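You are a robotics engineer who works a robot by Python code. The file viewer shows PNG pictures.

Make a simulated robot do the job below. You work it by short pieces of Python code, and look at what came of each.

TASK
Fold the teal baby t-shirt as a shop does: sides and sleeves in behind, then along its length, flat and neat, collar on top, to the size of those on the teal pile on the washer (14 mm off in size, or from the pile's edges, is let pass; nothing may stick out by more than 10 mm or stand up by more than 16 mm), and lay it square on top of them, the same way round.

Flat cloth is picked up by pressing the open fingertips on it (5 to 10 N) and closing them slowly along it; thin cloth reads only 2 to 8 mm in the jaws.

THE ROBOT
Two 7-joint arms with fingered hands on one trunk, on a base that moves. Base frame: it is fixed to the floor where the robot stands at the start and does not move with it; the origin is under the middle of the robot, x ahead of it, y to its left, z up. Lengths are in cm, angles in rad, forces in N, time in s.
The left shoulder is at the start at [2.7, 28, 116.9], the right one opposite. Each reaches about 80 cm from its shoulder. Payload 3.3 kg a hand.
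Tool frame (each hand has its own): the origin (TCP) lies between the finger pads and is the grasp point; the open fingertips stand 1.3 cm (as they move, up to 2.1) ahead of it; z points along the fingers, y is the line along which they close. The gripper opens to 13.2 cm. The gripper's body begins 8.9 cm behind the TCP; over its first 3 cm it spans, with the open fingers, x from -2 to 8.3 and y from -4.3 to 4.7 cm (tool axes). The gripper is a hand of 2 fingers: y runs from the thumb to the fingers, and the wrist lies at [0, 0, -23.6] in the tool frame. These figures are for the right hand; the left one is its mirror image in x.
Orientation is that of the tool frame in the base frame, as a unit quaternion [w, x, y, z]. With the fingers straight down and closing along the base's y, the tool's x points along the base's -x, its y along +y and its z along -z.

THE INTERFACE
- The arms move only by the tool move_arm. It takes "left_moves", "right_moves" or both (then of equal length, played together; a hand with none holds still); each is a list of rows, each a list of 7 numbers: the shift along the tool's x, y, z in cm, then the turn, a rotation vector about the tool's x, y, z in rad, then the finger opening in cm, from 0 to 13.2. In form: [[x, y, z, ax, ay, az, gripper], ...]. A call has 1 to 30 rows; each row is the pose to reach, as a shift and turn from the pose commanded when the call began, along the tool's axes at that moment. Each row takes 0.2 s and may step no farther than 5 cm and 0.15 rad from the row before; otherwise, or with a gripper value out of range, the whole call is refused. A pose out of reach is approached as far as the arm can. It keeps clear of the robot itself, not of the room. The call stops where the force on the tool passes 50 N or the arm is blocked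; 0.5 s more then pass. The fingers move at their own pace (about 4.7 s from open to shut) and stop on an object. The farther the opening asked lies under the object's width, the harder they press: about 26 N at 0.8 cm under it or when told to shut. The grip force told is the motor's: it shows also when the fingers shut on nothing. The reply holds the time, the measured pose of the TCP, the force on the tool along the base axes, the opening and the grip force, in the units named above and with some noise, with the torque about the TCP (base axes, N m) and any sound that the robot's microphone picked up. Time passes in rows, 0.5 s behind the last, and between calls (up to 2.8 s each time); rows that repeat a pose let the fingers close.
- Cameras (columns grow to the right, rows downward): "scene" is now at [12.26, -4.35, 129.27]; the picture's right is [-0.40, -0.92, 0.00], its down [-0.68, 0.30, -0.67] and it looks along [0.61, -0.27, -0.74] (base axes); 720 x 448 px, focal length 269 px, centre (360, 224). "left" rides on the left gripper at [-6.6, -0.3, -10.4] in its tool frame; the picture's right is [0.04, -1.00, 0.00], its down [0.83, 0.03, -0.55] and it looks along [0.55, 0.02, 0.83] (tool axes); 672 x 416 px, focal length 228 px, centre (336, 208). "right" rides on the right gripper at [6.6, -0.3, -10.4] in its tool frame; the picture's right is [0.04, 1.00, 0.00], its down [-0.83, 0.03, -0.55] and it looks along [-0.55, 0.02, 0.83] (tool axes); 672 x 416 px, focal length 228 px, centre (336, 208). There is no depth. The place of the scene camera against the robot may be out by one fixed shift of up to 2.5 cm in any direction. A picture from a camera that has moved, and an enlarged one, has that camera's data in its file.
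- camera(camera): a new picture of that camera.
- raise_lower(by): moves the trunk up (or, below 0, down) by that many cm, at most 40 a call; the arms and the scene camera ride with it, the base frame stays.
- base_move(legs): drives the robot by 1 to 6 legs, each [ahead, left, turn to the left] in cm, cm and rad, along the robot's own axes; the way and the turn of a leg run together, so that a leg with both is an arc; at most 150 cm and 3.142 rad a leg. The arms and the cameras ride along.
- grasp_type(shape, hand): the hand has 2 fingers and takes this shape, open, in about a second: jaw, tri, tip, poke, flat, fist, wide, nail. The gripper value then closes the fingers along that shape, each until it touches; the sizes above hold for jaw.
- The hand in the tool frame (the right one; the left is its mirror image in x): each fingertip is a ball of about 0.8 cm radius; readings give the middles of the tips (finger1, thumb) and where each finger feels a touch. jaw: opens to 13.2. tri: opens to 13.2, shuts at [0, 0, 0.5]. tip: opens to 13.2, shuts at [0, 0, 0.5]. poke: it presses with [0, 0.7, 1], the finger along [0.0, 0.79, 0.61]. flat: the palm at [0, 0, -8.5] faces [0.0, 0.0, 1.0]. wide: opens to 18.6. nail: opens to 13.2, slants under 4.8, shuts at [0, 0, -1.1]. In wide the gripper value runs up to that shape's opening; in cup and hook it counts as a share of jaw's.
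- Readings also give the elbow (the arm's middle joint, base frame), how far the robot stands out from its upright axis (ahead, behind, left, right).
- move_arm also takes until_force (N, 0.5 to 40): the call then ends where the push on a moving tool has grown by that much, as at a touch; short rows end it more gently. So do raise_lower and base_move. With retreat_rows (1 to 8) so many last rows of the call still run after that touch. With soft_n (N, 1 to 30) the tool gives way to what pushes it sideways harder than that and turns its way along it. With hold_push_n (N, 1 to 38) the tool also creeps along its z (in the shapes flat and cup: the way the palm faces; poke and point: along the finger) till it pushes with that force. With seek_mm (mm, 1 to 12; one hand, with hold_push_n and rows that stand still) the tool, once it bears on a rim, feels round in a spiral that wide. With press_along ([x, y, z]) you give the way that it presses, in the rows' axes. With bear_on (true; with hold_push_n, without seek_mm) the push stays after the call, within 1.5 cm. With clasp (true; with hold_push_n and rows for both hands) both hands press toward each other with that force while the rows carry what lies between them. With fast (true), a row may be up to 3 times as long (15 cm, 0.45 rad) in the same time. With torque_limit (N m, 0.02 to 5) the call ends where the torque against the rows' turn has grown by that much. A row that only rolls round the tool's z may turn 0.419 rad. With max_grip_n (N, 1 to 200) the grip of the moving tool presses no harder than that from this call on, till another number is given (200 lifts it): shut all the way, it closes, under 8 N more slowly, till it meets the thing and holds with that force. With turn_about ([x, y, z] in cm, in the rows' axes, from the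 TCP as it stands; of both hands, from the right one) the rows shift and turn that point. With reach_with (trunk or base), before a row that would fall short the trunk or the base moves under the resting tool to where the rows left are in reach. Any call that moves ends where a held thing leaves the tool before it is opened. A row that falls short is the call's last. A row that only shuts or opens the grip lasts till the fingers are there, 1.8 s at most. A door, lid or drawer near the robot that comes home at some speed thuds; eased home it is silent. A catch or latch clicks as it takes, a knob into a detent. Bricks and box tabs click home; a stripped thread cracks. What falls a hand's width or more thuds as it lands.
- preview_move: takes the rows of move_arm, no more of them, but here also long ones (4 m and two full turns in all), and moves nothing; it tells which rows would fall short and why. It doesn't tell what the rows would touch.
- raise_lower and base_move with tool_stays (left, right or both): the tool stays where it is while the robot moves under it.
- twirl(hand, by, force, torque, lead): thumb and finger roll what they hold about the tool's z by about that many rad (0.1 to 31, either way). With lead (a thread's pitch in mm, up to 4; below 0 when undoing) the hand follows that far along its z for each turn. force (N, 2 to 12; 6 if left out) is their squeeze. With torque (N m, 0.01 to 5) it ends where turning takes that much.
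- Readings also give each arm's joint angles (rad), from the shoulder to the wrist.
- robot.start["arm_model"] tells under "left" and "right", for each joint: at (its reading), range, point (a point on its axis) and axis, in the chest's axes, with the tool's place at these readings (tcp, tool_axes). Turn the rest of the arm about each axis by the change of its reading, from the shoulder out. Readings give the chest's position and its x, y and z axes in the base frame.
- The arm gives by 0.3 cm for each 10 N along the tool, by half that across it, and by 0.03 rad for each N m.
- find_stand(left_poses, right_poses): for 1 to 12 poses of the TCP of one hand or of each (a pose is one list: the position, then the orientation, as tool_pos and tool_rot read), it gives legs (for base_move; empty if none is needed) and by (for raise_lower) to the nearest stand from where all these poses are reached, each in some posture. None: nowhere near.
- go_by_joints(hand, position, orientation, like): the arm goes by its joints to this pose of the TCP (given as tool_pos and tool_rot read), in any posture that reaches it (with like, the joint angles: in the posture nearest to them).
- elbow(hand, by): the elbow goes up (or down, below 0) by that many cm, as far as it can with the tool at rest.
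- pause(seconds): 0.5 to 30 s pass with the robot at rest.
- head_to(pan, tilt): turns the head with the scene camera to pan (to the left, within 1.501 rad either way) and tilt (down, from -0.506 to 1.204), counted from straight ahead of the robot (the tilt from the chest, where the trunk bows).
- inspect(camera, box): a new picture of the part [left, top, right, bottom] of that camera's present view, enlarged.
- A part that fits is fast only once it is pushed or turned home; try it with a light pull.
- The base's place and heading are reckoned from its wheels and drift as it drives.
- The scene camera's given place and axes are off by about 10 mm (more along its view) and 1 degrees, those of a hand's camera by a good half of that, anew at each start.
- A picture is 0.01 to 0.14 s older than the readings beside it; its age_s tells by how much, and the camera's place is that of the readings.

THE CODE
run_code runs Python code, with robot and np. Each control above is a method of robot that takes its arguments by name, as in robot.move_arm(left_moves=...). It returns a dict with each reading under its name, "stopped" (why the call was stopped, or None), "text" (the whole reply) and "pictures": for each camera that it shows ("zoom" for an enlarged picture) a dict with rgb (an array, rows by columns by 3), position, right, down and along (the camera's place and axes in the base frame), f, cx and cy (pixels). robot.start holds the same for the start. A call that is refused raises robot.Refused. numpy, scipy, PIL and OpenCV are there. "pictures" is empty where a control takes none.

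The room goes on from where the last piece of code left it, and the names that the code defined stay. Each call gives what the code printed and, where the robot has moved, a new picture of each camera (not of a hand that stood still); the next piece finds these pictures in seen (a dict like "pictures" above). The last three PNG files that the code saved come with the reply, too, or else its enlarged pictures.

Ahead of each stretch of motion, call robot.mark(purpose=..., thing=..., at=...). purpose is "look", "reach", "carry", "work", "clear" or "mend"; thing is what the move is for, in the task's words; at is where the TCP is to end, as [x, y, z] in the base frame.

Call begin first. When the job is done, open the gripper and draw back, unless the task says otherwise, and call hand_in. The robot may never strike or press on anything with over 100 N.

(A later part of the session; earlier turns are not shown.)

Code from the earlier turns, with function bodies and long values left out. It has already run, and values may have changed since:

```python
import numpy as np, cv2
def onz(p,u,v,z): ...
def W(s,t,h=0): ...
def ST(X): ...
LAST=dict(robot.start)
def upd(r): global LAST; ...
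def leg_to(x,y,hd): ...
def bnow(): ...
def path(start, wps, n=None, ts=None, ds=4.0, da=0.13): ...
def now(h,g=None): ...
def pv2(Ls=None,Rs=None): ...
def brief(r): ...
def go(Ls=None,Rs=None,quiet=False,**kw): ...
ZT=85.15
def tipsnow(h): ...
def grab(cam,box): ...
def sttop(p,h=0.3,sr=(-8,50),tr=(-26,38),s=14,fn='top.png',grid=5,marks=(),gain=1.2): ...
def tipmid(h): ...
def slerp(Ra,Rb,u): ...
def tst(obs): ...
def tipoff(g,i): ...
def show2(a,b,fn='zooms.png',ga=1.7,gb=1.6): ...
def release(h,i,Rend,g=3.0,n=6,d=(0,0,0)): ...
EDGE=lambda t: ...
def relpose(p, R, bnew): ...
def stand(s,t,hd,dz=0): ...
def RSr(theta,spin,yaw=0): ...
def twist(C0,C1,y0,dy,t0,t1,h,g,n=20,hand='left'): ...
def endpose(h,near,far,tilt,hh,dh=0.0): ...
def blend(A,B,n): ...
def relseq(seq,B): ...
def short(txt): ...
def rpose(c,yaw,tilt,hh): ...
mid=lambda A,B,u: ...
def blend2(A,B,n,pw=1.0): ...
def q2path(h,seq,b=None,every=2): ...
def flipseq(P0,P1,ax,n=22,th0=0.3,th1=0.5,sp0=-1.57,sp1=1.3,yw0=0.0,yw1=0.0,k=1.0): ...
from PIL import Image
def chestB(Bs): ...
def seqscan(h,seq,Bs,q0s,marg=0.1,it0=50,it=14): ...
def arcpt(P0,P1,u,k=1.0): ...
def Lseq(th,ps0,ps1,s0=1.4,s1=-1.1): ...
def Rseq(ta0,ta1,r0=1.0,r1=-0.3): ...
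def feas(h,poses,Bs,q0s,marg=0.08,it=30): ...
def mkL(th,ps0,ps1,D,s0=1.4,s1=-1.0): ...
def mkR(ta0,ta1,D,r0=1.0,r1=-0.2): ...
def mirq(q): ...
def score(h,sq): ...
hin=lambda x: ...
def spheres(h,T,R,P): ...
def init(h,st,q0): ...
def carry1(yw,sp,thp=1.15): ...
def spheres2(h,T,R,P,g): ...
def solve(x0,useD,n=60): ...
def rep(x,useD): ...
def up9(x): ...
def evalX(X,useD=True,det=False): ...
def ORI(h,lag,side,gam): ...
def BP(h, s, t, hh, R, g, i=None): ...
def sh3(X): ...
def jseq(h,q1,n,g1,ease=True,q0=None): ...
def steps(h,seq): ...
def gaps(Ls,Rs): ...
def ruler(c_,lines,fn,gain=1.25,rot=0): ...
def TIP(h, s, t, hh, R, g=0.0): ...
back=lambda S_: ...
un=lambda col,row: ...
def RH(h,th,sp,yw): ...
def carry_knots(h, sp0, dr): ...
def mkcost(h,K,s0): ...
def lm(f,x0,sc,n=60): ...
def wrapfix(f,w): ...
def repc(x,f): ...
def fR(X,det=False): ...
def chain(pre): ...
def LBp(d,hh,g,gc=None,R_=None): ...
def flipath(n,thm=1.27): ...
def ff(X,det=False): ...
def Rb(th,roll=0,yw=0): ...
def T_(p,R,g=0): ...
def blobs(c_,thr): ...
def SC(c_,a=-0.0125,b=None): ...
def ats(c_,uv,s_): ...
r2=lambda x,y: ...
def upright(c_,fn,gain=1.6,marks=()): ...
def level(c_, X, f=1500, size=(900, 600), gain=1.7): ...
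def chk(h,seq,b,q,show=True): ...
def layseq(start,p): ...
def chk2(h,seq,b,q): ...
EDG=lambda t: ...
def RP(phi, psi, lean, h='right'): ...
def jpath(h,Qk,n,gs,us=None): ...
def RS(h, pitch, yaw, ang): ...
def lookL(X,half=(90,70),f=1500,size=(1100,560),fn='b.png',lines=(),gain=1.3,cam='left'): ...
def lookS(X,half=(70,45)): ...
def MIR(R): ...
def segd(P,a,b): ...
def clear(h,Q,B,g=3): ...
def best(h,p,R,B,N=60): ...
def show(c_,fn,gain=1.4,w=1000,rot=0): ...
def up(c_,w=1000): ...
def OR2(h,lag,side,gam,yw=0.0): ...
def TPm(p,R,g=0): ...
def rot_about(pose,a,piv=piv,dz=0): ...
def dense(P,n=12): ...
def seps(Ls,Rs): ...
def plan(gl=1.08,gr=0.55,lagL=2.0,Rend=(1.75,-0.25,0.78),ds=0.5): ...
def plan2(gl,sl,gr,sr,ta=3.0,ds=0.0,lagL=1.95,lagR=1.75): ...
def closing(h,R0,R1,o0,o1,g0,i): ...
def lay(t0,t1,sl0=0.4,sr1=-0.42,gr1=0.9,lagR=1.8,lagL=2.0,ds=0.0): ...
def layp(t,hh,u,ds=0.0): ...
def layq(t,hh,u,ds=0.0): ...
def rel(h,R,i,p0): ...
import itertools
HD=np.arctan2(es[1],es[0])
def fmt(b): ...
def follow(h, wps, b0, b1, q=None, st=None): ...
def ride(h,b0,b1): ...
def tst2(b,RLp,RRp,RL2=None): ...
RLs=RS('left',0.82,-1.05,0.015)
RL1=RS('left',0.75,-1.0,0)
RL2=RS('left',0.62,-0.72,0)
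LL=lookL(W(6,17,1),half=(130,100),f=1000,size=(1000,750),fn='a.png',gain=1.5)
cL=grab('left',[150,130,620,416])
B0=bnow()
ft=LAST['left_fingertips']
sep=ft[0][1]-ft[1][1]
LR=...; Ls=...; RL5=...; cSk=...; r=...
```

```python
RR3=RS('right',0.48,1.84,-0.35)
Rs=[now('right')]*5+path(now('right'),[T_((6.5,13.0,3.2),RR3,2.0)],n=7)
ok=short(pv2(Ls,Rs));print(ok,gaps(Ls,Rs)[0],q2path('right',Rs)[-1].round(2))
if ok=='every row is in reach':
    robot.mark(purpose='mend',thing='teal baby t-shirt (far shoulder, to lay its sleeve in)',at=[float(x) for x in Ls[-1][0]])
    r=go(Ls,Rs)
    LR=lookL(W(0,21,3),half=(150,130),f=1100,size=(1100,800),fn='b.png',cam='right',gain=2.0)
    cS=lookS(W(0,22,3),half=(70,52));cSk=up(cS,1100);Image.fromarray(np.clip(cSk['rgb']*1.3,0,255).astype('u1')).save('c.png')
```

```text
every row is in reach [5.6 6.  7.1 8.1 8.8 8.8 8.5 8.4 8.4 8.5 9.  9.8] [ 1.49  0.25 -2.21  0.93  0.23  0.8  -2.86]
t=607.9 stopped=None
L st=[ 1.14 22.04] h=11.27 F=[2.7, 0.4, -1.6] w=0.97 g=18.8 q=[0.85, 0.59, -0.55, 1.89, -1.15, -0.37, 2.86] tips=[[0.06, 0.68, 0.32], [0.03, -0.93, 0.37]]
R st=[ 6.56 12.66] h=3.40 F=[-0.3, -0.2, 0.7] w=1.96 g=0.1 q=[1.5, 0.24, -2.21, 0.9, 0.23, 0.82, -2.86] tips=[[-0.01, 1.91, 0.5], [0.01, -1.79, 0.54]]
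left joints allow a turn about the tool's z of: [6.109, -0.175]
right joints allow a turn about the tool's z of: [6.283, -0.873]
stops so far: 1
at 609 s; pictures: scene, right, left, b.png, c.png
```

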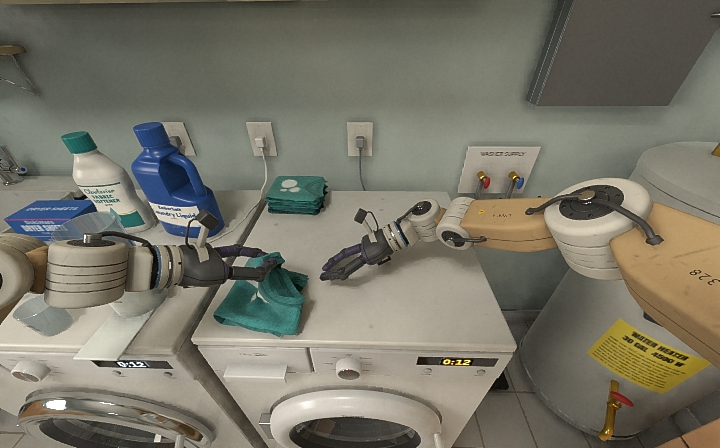

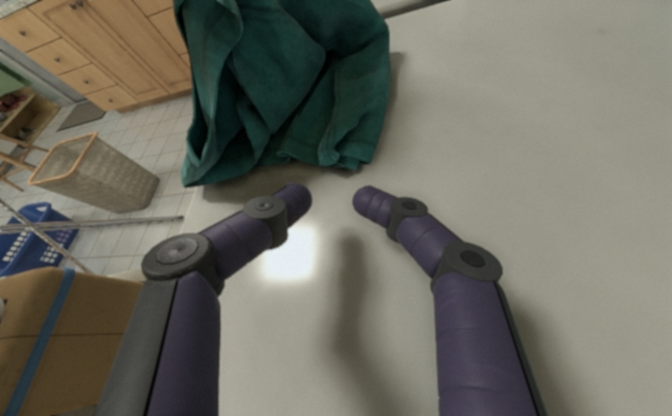

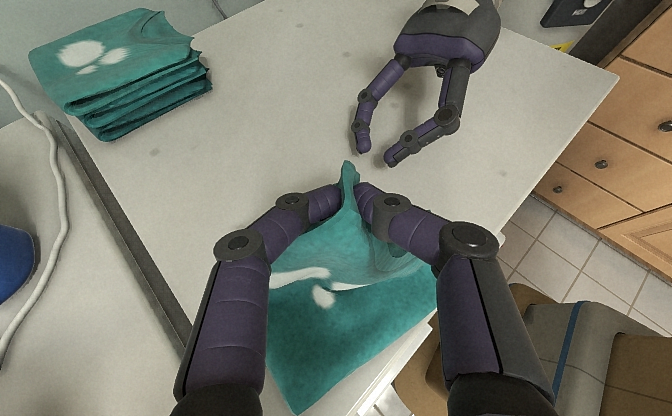

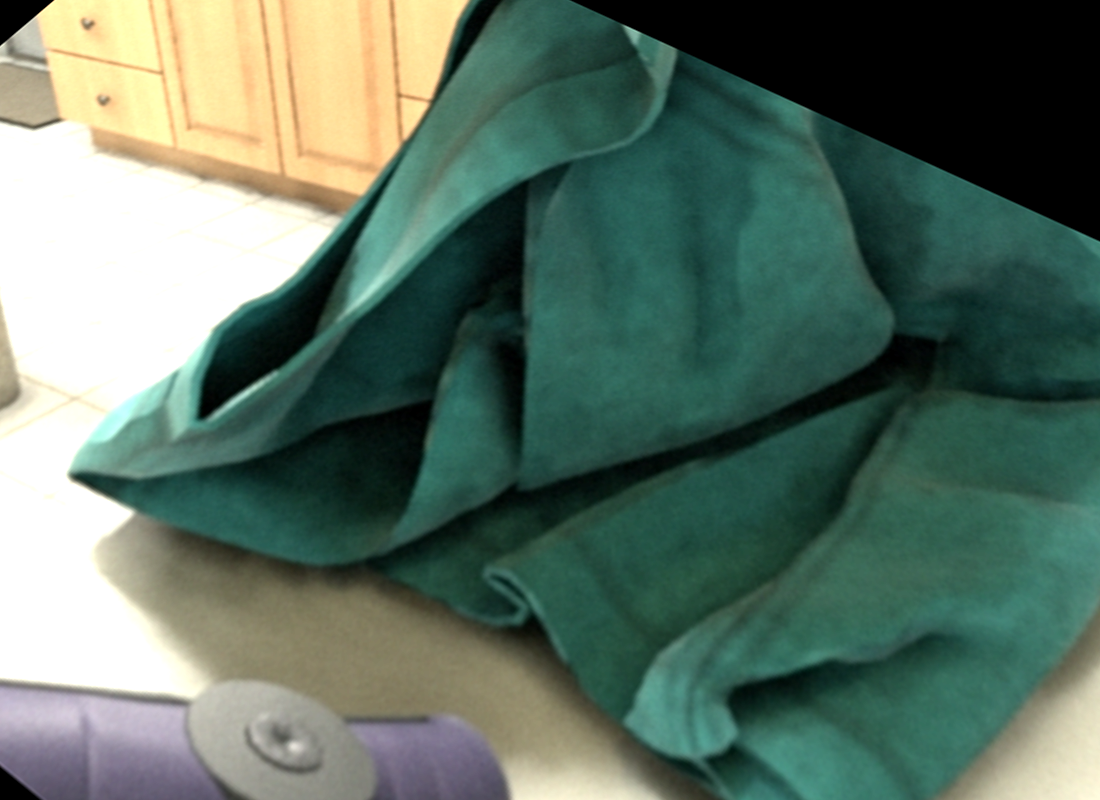

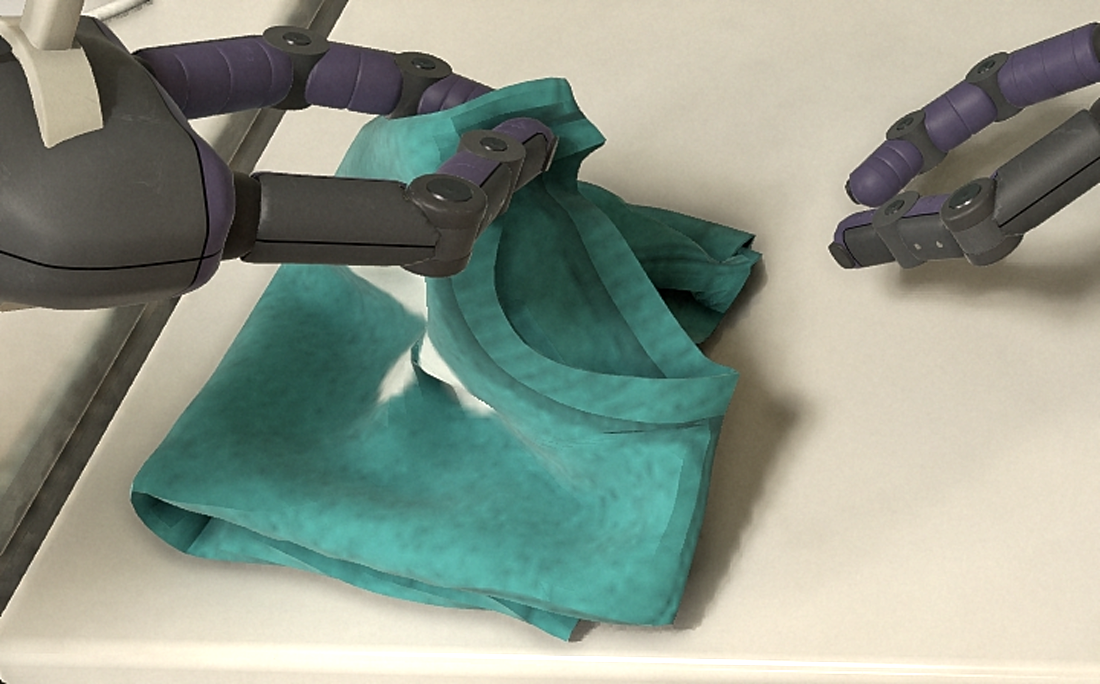

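```python
LRa=LR
Rs=path(now('right'),[T_((2.6,15.6,3.3),RS('right',0.48,1.86,-0.35),2.0)],n=4)
ok=short(pv2(None,Rs));print(ok,gaps([now('left',0)]*4,Rs)[0],q2path('right',Rs)[-1].round(2))
assert ok=='every row is in reach'
robot.mark(purpose='mend',thing='teal baby t-shirt (sleeves inside)',at=[float(x) for x in Rs[-1][0]])
r=go(None,Rs);print([sh3(x) for x in tipsnow('right')])
LRb=lookL(W(0,21,3),half=(190,150),f=850,size=(1100,800),fn='b.png',cam='right',gain=2.2)
print(sh3(LRa['position']),sh3(LRb['position']))
```

```text
every row is in reach [9.1 8.4 7.8 7.4] [ 1.54  0.24 -2.24  1.1   0.22  0.66 -2.86]
t=611.4 stopped=None
L st=[ 1.12 22.06] h=11.27 F=[2.5, 0.8, -1.7] w=0.97 g=18.0 q=[0.85, 0.59, -0.55, 1.89, -1.15, -0.37, 2.86] tips=[[0.06, 0.68, 0.32], [0.03, -0.93, 0.37]]
R st=[ 2.73 15.26] h=3.61 F=[-0.1, -0.1, 0.7] w=1.96 g=0.1 q=[1.55, 0.23, -2.23, 1.09, 0.22, 0.66, -2.86] tips=[[-0.01, 1.91, 0.5], [0.01, -1.79, 0.54]]
right joints allow a turn about the tool's z of: [6.283, -0.349]
stops so far: 1
[array([ 4.41, 15.89,  2.8 ]), array([ 0.9 , 15.53,  3.91])]
[10.07  7.67 13.14] [ 6.3  10.21 13.3 ]
at 612 s; pictures: scene, right, b.png
```

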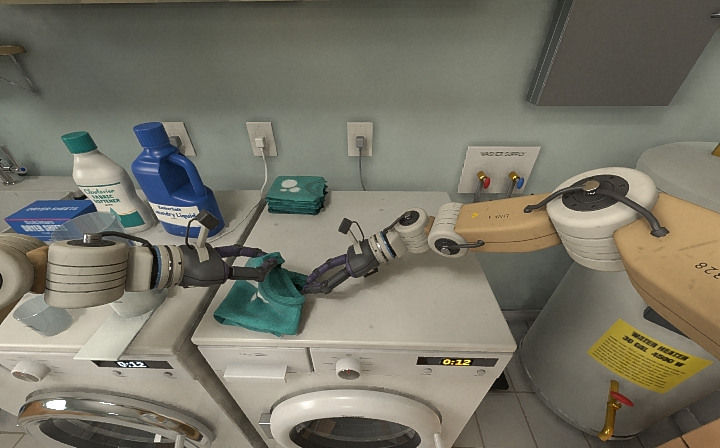

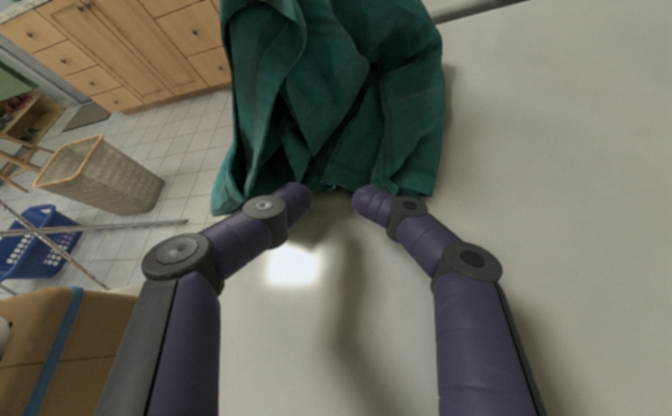

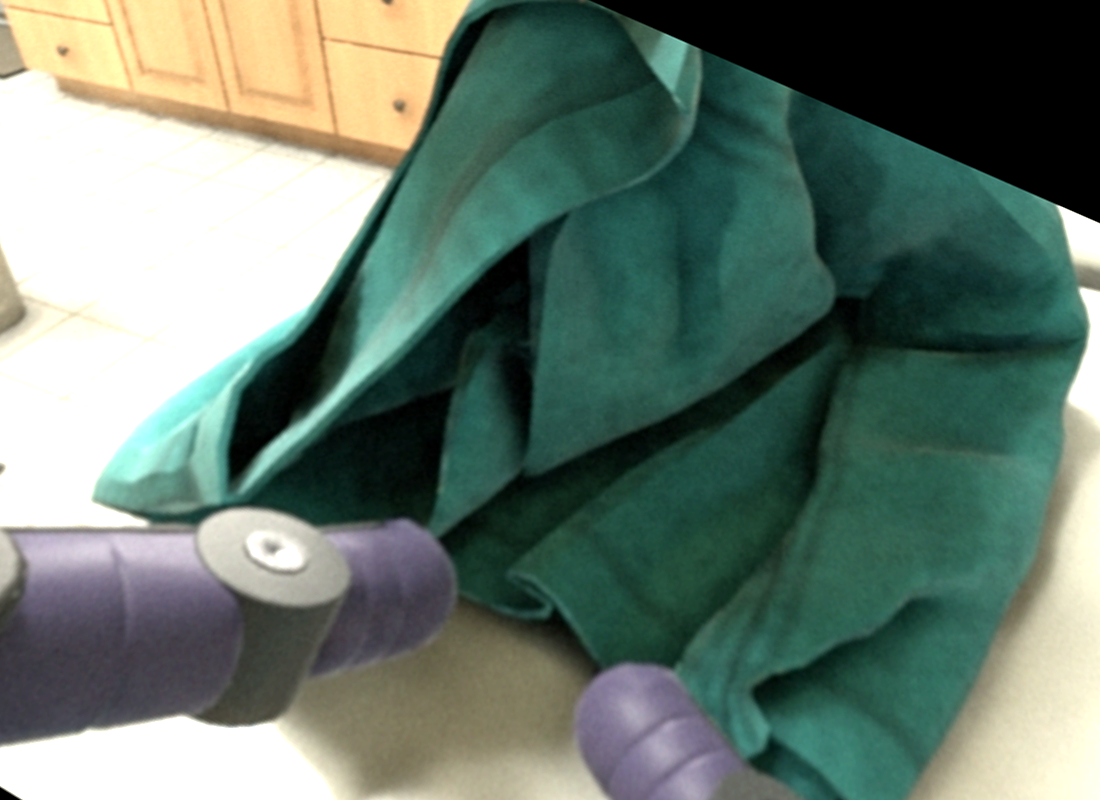

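```python
for n,a,b in [('far cuff top corner',(520,488),(527,474)),('far cuff under corner',(892,330),(835,295)),('far sleeve edge up',(527,185),(531,240)),('near cuff top',(478,312),(475,332)),('near cuff base',(392,548),(430,535)),('near cuff mid',(432,403),(453,390)),('pleat top',(487,573),(511,575)),('pleat low',(528,618),(550,613)),('underarm',(938,340),(868,300)),('far neck pt',(655,75),(680,107)),('near neck',(200,420),(232,492)),('near sh',(70,473),(94,497)),('flap corner',(625,722),(680,672))]:
    print(n,tst([(LRa,*a),(LRb,*b)]))
print([sh3(x) for x in tipsnow('left')])
z=lookL(W(-1,21,2.5),half=(60,60),f=2200,size=(1000,800),fn='a.png',cam='right',gain=3.0)
```

```text
far cuff top corner (array([-0.32, 20.56,  1.22]), array([0.04, 0.04]))
far cuff under corner (array([ 3.54, 28.07,  2.59]), array([0.02, 0.02]))
far sleeve edge up (array([ 0.97, 19.01,  7.72]), array([0.12, 0.12]))
near cuff top (array([-1.05, 20.27,  4.69]), array([0.06, 0.06]))
near cuff base (array([-1.35, 18.4 ,  0.78]), array([0.19, 0.19]))
near cuff mid (array([-2.16, 20.51,  2.53]), array([0.22, 0.22]))
pleat top (array([ 0.86, 18.15,  1.39]), array([0., 0.]))
pleat low (array([ 1.66, 18.19,  0.81]), array([0.02, 0.02]))
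underarm (array([ 4.16, 29.25,  2.02]), array([0.01, 0.01]))
far neck pt (array([ 2.32, 20.27,  9.28]), array([0.03, 0.03]))
near neck (array([-1.48, 14.99,  5.05]), array([0.02, 0.02]))
near sh (array([-7.17, 15.7 ,  1.36]), array([0.01, 0.01]))
flap corner (array([ 3.9 , 18.24,  0.18]), array([0.36, 0.36]))
[array([ 1.72, 22.45, 11.05]), array([ 0.78, 21.14, 11.05])]
at 615 s; pictures: a.png
```

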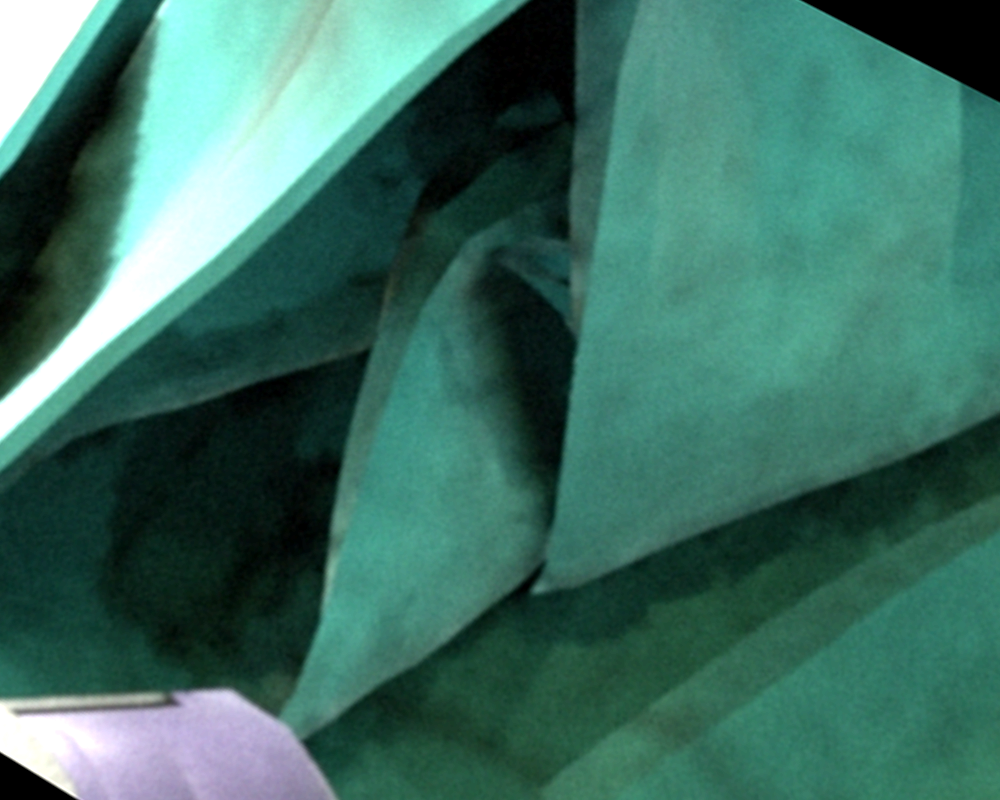

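```python
RR4=RS('right',0.48,1.84,-0.55)
Rs=path(now('right'),[T_((1.4,18.3,3.2),RR4,2.0),T_((0.65,21.3,3.0),RR4,2.0)],n=6)
ok=short(pv2(None,Rs));print(ok,gaps([now('left',0)]*6,Rs)[0],q2path('right',Rs)[-1].round(2))
assert ok=='every row is in reach' and gaps([now('left',0)]*6,Rs)[0].min()>1
robot.mark(purpose='mend',thing='teal baby t-shirt (far sleeve)',at=[float(x) for x in Rs[-1][0]])
r=go(None,Rs);print([sh3(x) for x in tipsnow('right')])
cR=grab('right',[200,60,480,290]);Image.fromarray(np.clip(up(cR,1000)['rgb']*2.3,0,255).astype('u1')).save('b.png')
```

```text
every row is in reach [7.  6.6 6.2 5.5 4.7 3.9] [ 1.49  0.1  -2.15  1.02  0.13  0.58 -2.67]
t=619.2 stopped=None
L st=[ 1.12 22.07] h=11.28 F=[2.6, 0.7, -1.7] w=0.97 g=17.9 q=[0.85, 0.59, -0.55, 1.89, -1.15, -0.37, 2.86] tips=[[0.06, 0.68, 0.32], [0.03, -0.93, 0.37]]
R st=[ 0.67 20.91] h=3.12 F=[-0.1, -0.3, 0.5] w=1.96 g=0.0 q=[1.5, 0.09, -2.15, 0.99, 0.12, 0.61, -2.66] tips=[[-0.01, 1.91, 0.5], [0.01, -1.79, 0.54]]
right joints allow a turn about the tool's z of: [6.283, -0.698]
stops so far: 1
[array([ 2.23, 21.33,  1.99]), array([-1.04, 21.39,  3.71])]
at 619 s; pictures: scene, right, b.png
```

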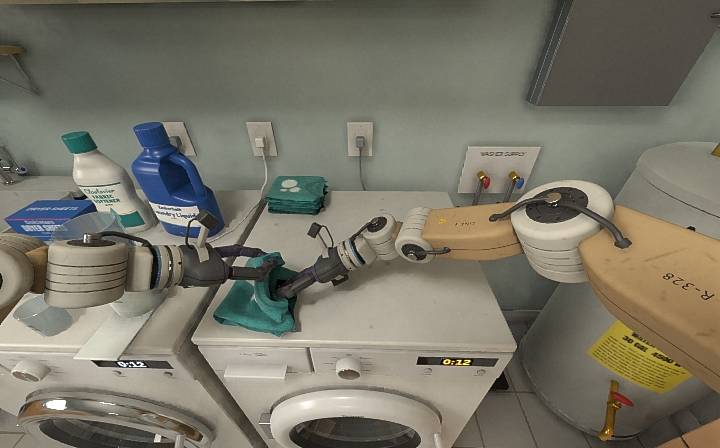

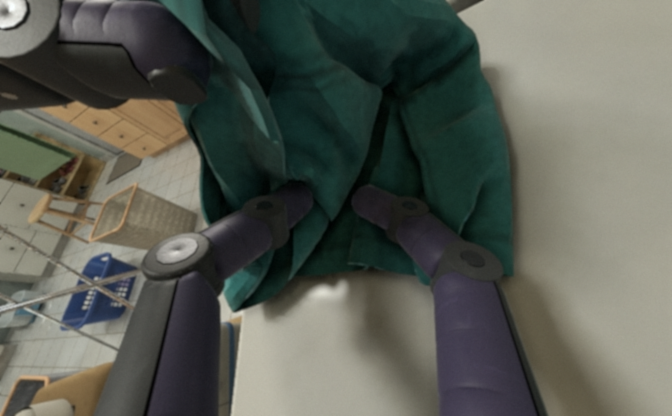

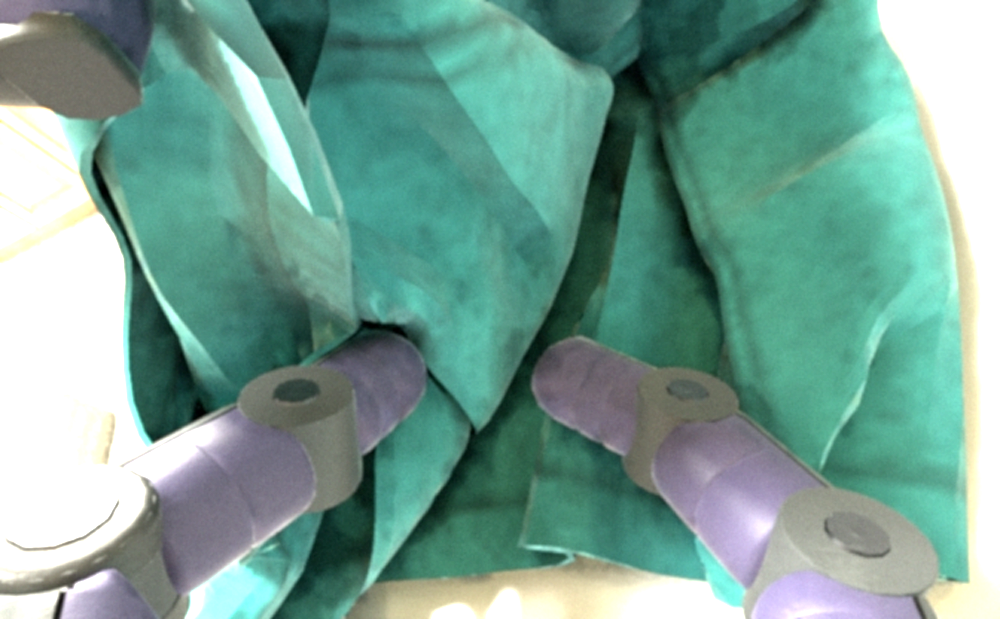

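```python
k=up(cR,1000)
for n,uv in [('corner',(478,432)),('edge at ball',(428,368)),('cuff mid',(545,310)),('cuff2',(578,235))]:
    print(n,[sh3(onz(k,*uv,ZT+h_)).tolist() for h_ in (1.2,2.0,2.8)])
print(sh3(k['position']))
cS=lookS(W(0,20,3),half=(70,52));cSk=up(cS,1100);Image.fromarray(np.clip(cSk['rgb']*1.3,0,255).astype('u1')).save('c.png')
```

```text
corner [[-0.4, 20.95, 1.2], [0.02, 20.6, 2.0], [0.44, 20.24, 2.8]]
edge at ball [[-1.8, 22.83, 1.2], [-1.29, 22.35, 2.0], [-0.77, 21.86, 2.8]]
cuff mid [[1.24, 23.67, 1.2], [1.54, 23.12, 2.0], [1.84, 22.58, 2.8]]
cuff2 [[2.11, 25.51, 1.2], [2.35, 24.83, 2.0], [2.59, 24.15, 2.8]]
[ 5.41 16.02 12.37]
at 622 s; pictures: c.png
```

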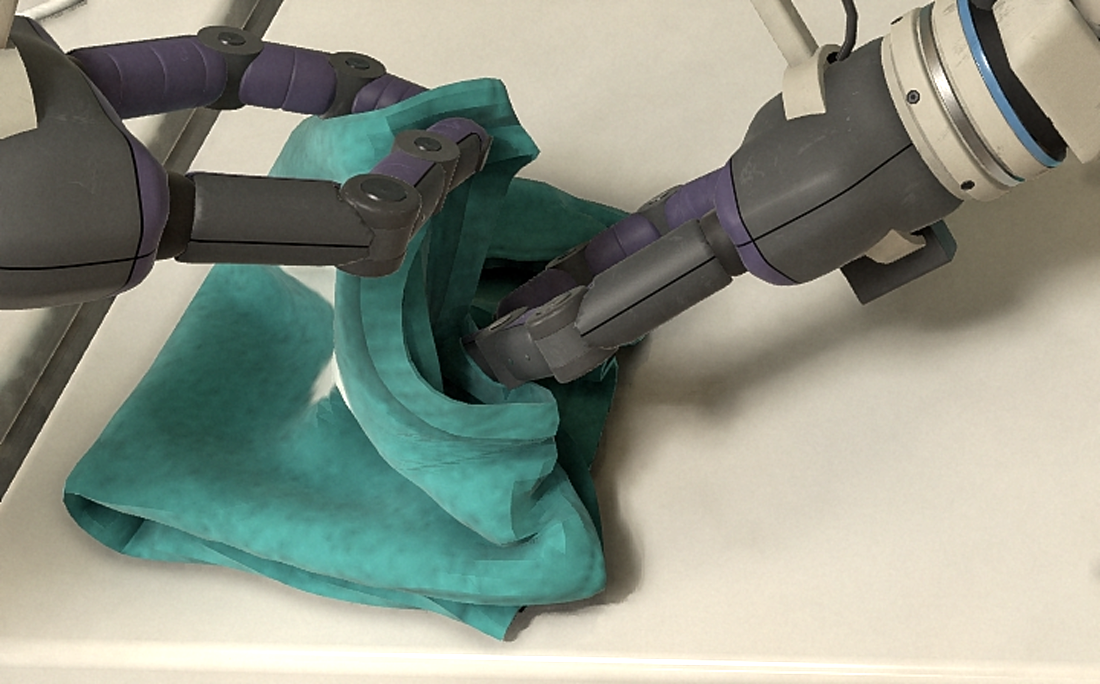

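```python
Rs=path(now('right'),[T_((1.5,18.3,3.1),RR4,2.0),T_((3.2,15.0,3.0),RS('right',0.48,1.86,-0.35),2.0),T_((6.0,12.8,3.0),RS('right',0.45,1.82,-0.25),2.0)],n=8)
robot.mark(purpose='mend',thing='teal baby t-shirt (collar caught by the finger)',at=[float(x) for x in Rs[-1][0]])
r=go(None,Rs)
LR=lookL(W(-1,20,3),half=(160,130),f=1100,size=(1100,800),fn='b.png',cam='right',gain=2.0)
cS=lookS(W(0,20,3),half=(70,52));cSk=up(cS,1100);Image.fromarray(np.clip(cSk['rgb']*1.3,0,255).astype('u1')).save('c.png')
```

```text
t=624.5 stopped=None
L st=[ 1.12 22.04] h=11.28 F=[2.5, 0.7, -1.6] w=0.97 g=18.0 q=[0.85, 0.59, -0.55, 1.89, -1.15, -0.37, 2.86] tips=[[0.06, 0.68, 0.32], [0.03, -0.93, 0.37]]
R st=[ 6.14 12.35] h=3.19 F=[-0.2, 0.0, 0.5] w=1.96 g=0.0 q=[1.49, 0.27, -2.23, 0.96, 0.29, 0.77, -2.93] tips=[[-0.01, 1.91, 0.5], [0.01, -1.79, 0.54]]
right joints allow a turn about the tool's z of: [6.283, -0.349]
stops so far: 1
at 625 s; pictures: scene, right, b.png, c.png
```

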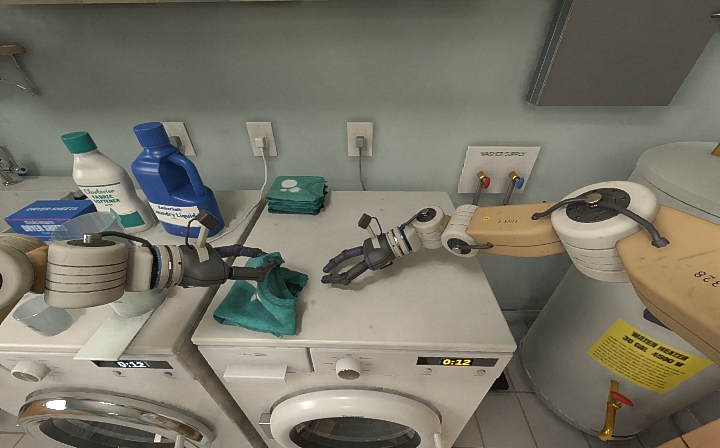

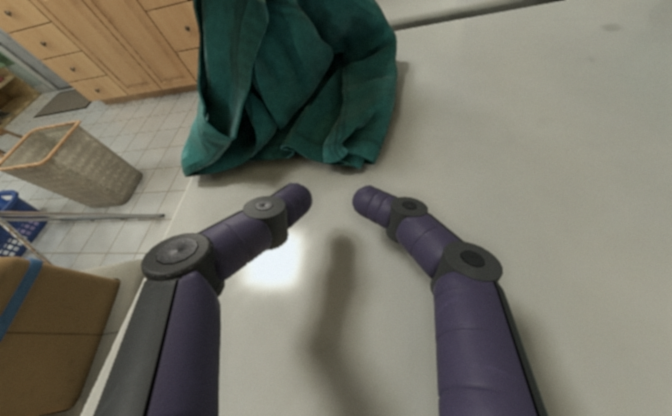

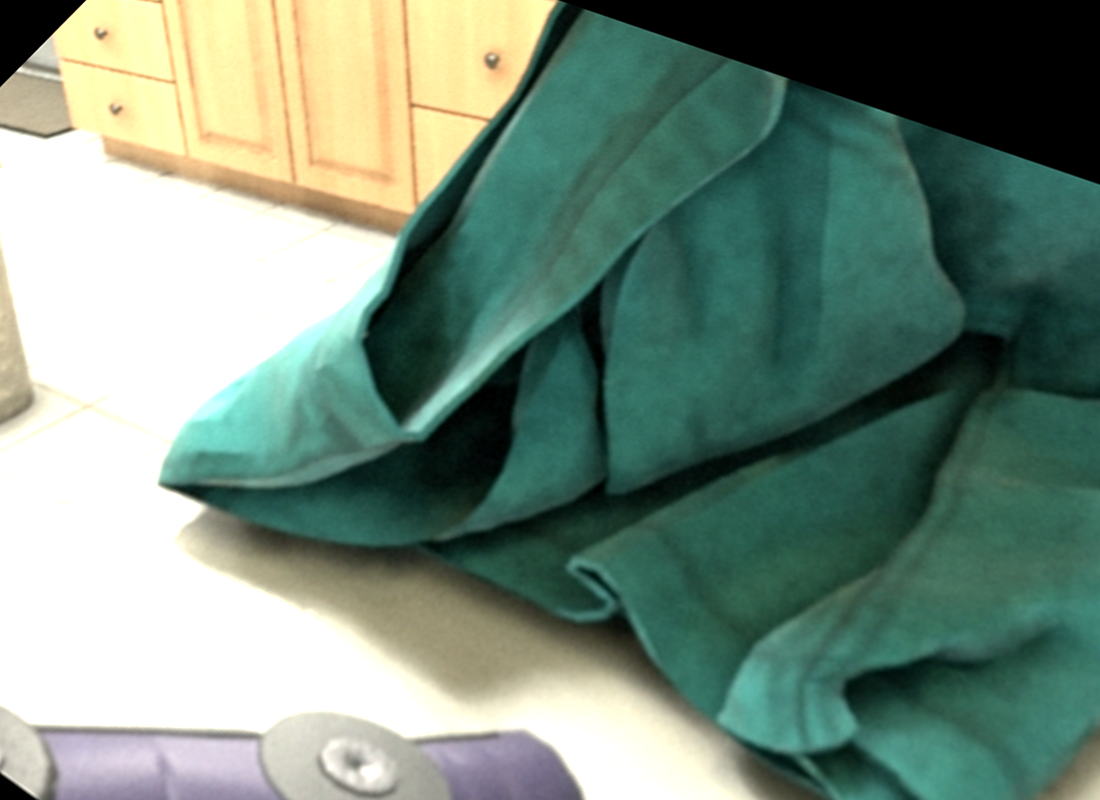

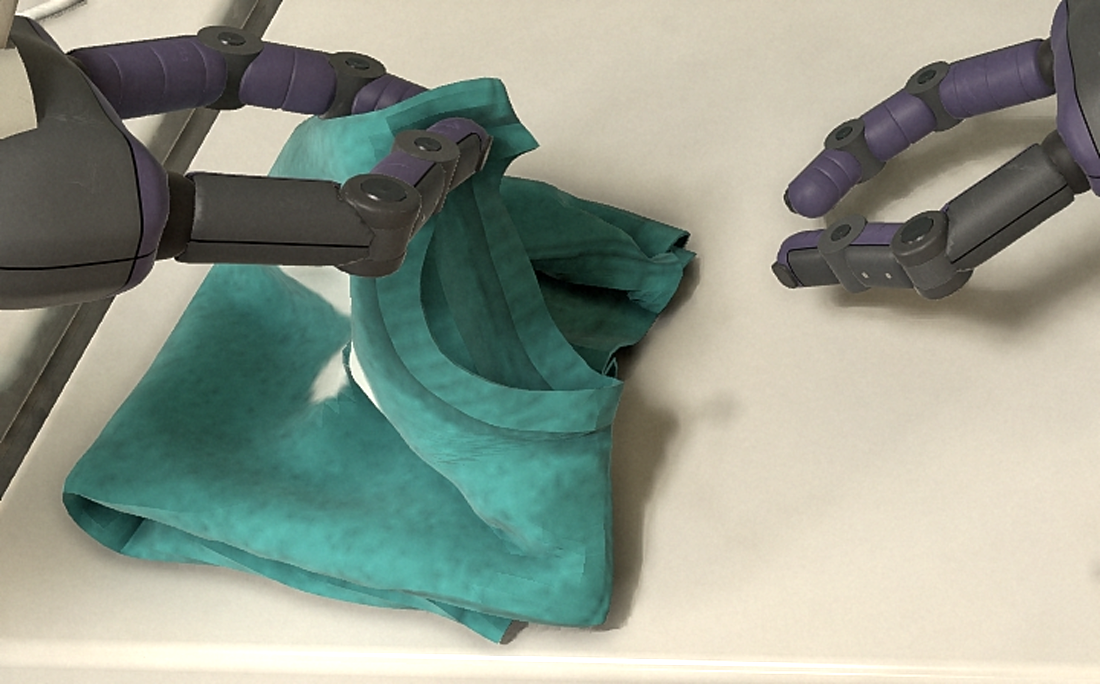

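```python
for n,a,b in [('near neck',(415,440),None)]:
    print(n,tst([(LR,415,440),(cSk,622,382)]),'near sh',tst([(LR,162,485),(cSk,603,622)]))
print('cuff',[sh3(onz(LR,610,493,ZT+h_)) for h_ in (1.0,1.3,1.6)])
B0=bnow()
for bs_ in [None,(-43.8,-1,0.42),(-43.8,3,0.42),(-43.8,0,0.55)]:
    b=B0 if bs_ is None else stand(bs_[0],bs_[1],HD+bs_[2],B0[3]);o=[]
    e0,e1,Q=follow('left',[now('left',0),TIP('left',6.3,16.3,1.5,RS('left',0.7,-0.8,0))],B0,b);print(bs_,'left',round(e0,2),round(e1,2),Q.round(2).tolist(),clear('left',Q,b)[0].round(1))
    for pit,az,an in itertools.product((0.25,0.35),(1.8,1.95,2.1),(-0.12,)):
        R=RS('right',pit,az,an);w=[BP('right',4,16,2.6,R,10,1),BP('right',2.2,21.3,2.3,R,10,1),BP('right',-2.5,22,2.4,R,10,1)]
        e0,e1,Q=follow('right',w,B0,b)
        if e1<0.2: print('   ',pit,az,an,round(e0,2),Q[1].round(2),Q[2].round(2),clear('right',Q,b,10)[1].round(1))
```

```text
near neck (array([-1.42, 17.16,  3.52]), array([0.08, 0.08])) near sh (array([-7.34, 16.22,  0.72]), array([0.16, 0.16]))
cuff [array([-0.13, 20.68,  1.  ]), array([ 0.11, 20.33,  1.3 ]), array([ 0.34, 19.98,  1.6 ])]
None left 0.01 0.01 [[0.83, 0.59, -0.55, 1.91, -1.14, -0.38, 2.86], [0.93, 0.32, -0.75, 1.37, -1.05, -0.36, 2.48]] [5.7 5.9]
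(-43.8, -1, 0.42) left 0.03 0.02 [[0.95, 0.41, -0.65, 1.69, -1.13, -0.35, 2.73], [1.06, 0.12, -0.86, 1.07, -1.02, -0.26, 2.34]] [6.1 6.7]
    0.25 1.8 -0.12 0.02 [ 1.15  0.06 -2.03  0.31  0.56  0.96 -2.9 ] [ 1.33  0.15 -2.47  0.8   0.82  0.48 -2.74] [0.6 0.3 0.4]
    0.35 1.8 -0.12 0.03 [ 1.3   0.16 -2.19  0.6   0.48  0.77 -2.9 ] [ 1.43  0.21 -2.37  0.99  0.55  0.47 -2.9 ] [1.8 1.5 1.6]
(-43.8, 3, 0.42) left 0.0 0.01 [[0.94, 0.33, -0.7, 1.73, -1.11, -0.44, 2.78], [1.04, 0.05, -0.89, 1.1, -0.98, -0.33, 2.38]] [5.4 6.3]
    0.25 1.8 -0.12 0.01 [ 1.24  0.27 -2.17  0.67  0.64  0.8  -2.9 ] [ 1.38  0.31 -2.42  1.03  0.75  0.49 -2.9 ] [0.6 0.3 0.4]
(-43.8, 0, 0.55) left 0.0 0.01 [[1.03, 0.22, -0.75, 1.48, -1.1, -0.31, 2.61], [1.18, -0.12, -0.97, 0.72, -0.97, -0.12, 2.21]] [6.2 7.5]
    0.25 1.95 -0.12 0.02 [ 1.16  0.25 -2.01  0.42  0.62  1.05 -2.9 ] [ 1.33  0.3  -2.47  0.81  0.9   0.61 -2.74] [0.6 0.3 0.4]
    0.35 1.95 -0.12 0.01 [ 1.3   0.32 -2.21  0.65  0.57  0.88 -2.9 ] [ 1.45  0.35 -2.43  1.02  0.66  0.58 -2.9 ] [1.8 1.5 1.6]
at 625 s; pictures: none, as the robot has not moved
```

```python
bT=stand(-44.0,1.5,HD+0.46,bnow()[3]);leg=leg_to(*bT[:3]);print(leg)
RPr=RS('right',0.33,1.85,-0.16)
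robot.mark(purpose='mend',thing='teal baby t-shirt (far sleeve)',at=[float(x) for x in BP('right',2.6,20.6,2.4,RPr,10,1)[0]])
r=upd(robot.base_move(legs=[leg],tool_stays='both'));brief(r);print(bnow(),ST(np.r_[bnow()[:2],0]),tipmid('left'))
Rs=path(now('right'),[BP('right',4.6,13.6,3.0,RPr,6,1),BP('right',4.0,15.5,2.8,RPr,10,1),BP('right',3.6,16.8,2.7,RPr,10,1)],ts=[5,10,13],n=13)
ok=short(pv2(None,Rs));print(ok,gaps([now('left',0)]*13,Rs)[0],q2path('right',Rs)[-1].round(2))
if ok=='every row is in reach':
    r=go(None,Rs);print([sh3(x) for x in tipsnow('right')])
    LR=lookL(W(0,20,3),half=(170,140),f=950,size=(1100,800),fn='b.png',cam='right',gain=2.0)
    cS=lookS(W(2,18,3),half=(75,56));cSk=up(cS,1100);Image.fromarray(np.clip(cSk['rgb']*1.3,0,255).astype('u1')).save('c.png')
```

```text
[0.6805239761748295, 2.424253211664231, 0.18400000000000005]
t=627.3 stopped=None
L st=[ 1.19 21.69] h=11.27 F=[2.5, 0.6, -1.5] w=0.97 g=18.2 q=[0.99, 0.3, -0.7, 1.63, -1.12, -0.39, 2.72] tips=[[0.06, 0.68, 0.32], [0.03, -0.93, 0.37]]
R st=[ 6.15 11.94] h=3.26 F=[-0.2, -0.1, 0.5] w=1.96 g=0.0 q=[1.62, 0.65, -2.36, 1.38, 0.33, 0.58, -3.02] tips=[[-0.01, 1.91, 0.5], [0.01, -1.79, 0.54]]
stops so far: 1
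(0.7, -19.65, 0.54, 0.0) [-44.68663373   1.23324407] [ 1.32190799 21.42864805 11.04977761]
every row is in reach [10.   9.9  9.8  9.6  9.5  9.3  9.1  8.9  8.7  8.4  8.2  8.   7.8] [ 1.3   0.37 -2.13  0.7   0.5   0.91 -2.95]
t=631.1 stopped=None
L st=[ 1.2  21.76] h=11.23 F=[2.6, 0.8, -1.2] w=0.97 g=18.6 q=[0.99, 0.3, -0.7, 1.63, -1.12, -0.39, 2.72] tips=[[0.06, 0.68, 0.32], [0.03, -0.93, 0.37]]
R st=[ 9.35 17.82] h=1.96 F=[-0.1, -0.1, 0.6] w=9.88 g=0.1 q=[1.33, 0.37, -2.21, 0.73, 0.58, 0.87, -2.88] tips=[[-0.06, 5.79, 0.55], [-0.03, -5.86, 0.48]]
right joints allow a turn about the tool's z of: [6.283, -0.524]
stops so far: 1
[array([14.77, 19.59,  0.85]), array([ 3.58, 16.93,  2.65])]
at 632 s; pictures: scene, right, b.png, c.png
```

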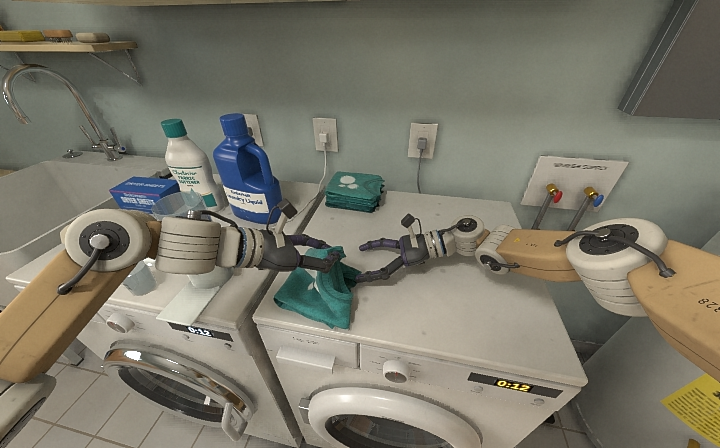

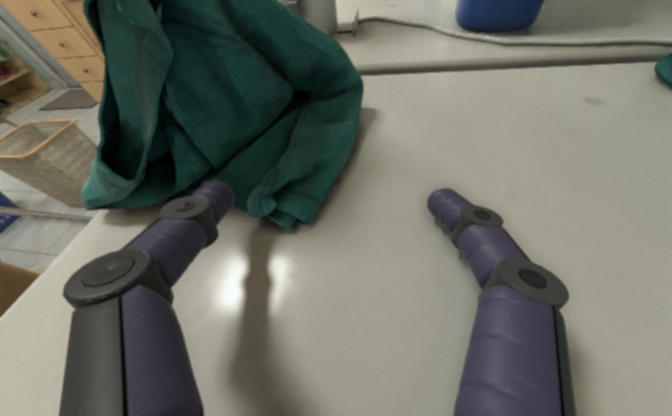

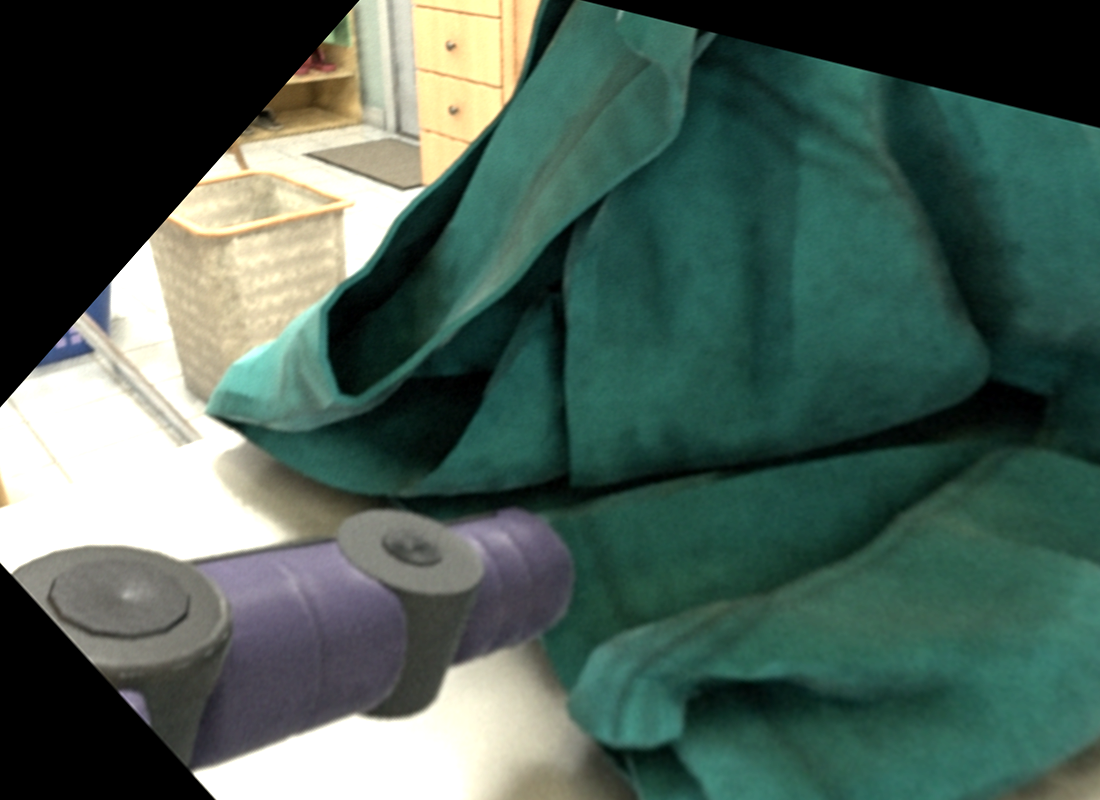

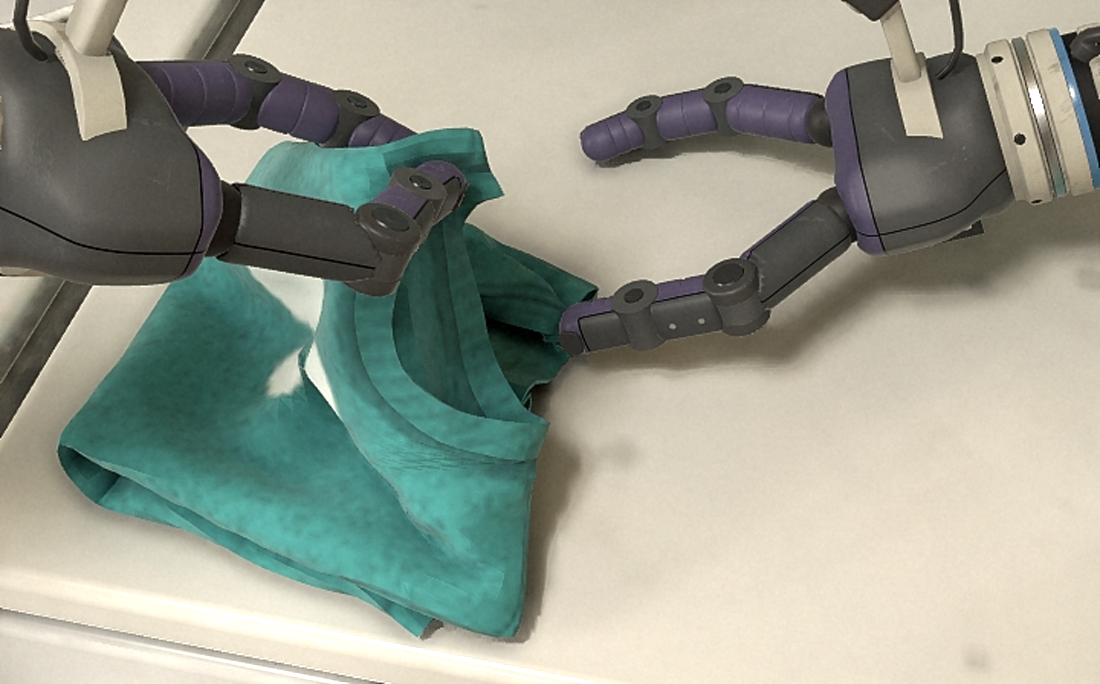

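```python
RPa=RS('right',0.32,1.8,-0.08);RPb=RS('right',0.29,1.9,-0.08)
Rs=path(now('right'),[BP('right',3.0,19.0,2.7,RPa,10.4,1),BP('right',2.2,21.0,2.45,RPa,10.4,1),BP('right',0.6,21.9,2.35,slerp(RPa,RPb,0.5),10.4,1),BP('right',-1.0,22.4,2.5,RPb,10.4,1)],ts=[2,4,7,10],n=10)
Ls=[now('left',0)]*5+path(now('left',0),[TIP('left',0.5,21.9,10.2,RL5)],n=5)
ok=short(pv2(Ls,Rs));print(ok,gaps(Ls,Rs)[0],q2path('right',Rs)[[3,-1]].round(2),[sh3(a[0]+a[1]@tipoff(10.4,0)) for a in Rs[::3]])
if ok=='every row is in reach':
    r=go(Ls,Rs);print([sh3(x) for x in tipsnow('right')])
    LR=lookL(W(0,21,3),half=(170,140),f=850,size=(1100,800),fn='b.png',cam='right',gain=2.2)
    cS=lookS(W(2,18,3),half=(75,56));cSk=up(cS,1100);Image.fromarray(np.clip(cSk['rgb']*1.3,0,255).astype('u1')).save('c.png')
```

```text
every row is in reach [7.2 6.9 6.5 6.1 5.9 5.7 5.5 5.2 5.  4.7] [[ 1.32  0.28 -2.23  0.72  0.58  0.75 -2.92]
 [ 1.27  0.21 -2.18  0.64  0.58  0.84 -2.94]] [array([14.89, 20.5 ,  1.45]), array([13.92, 23.42,  1.54]), array([12.18, 24.92,  1.43]), array([10.41, 26.01,  1.58])]
t=638.1 stopped=None
L st=[ 0.33 22.22] h=10.41 F=[2.4, 0.5, -1.0] w=0.97 g=18.3 q=[0.95, 0.32, -0.69, 1.66, -1.12, -0.39, 2.71] tips=[[0.06, 0.68, 0.32], [0.03, -0.93, 0.37]]
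R st=[ 4.9  23.85] h=2.16 F=[0.0, -0.1, 0.8] w=10.36 g=0.1 q=[1.3, 0.23, -2.21, 0.7, 0.6, 0.8, -2.93] tips=[[0.01, 5.83, 0.64], [0.0, -5.98, 0.48]]
left joints allow a turn about the tool's z of: [6.283, -0.349]
right joints allow a turn about the tool's z of: [6.283, -0.349]
stops so far: 1
[array([10.25, 26.18,  1.53]), array([-0.93, 22.51,  2.49])]
at 639 s; pictures: scene, right, left, b.png, c.png
```

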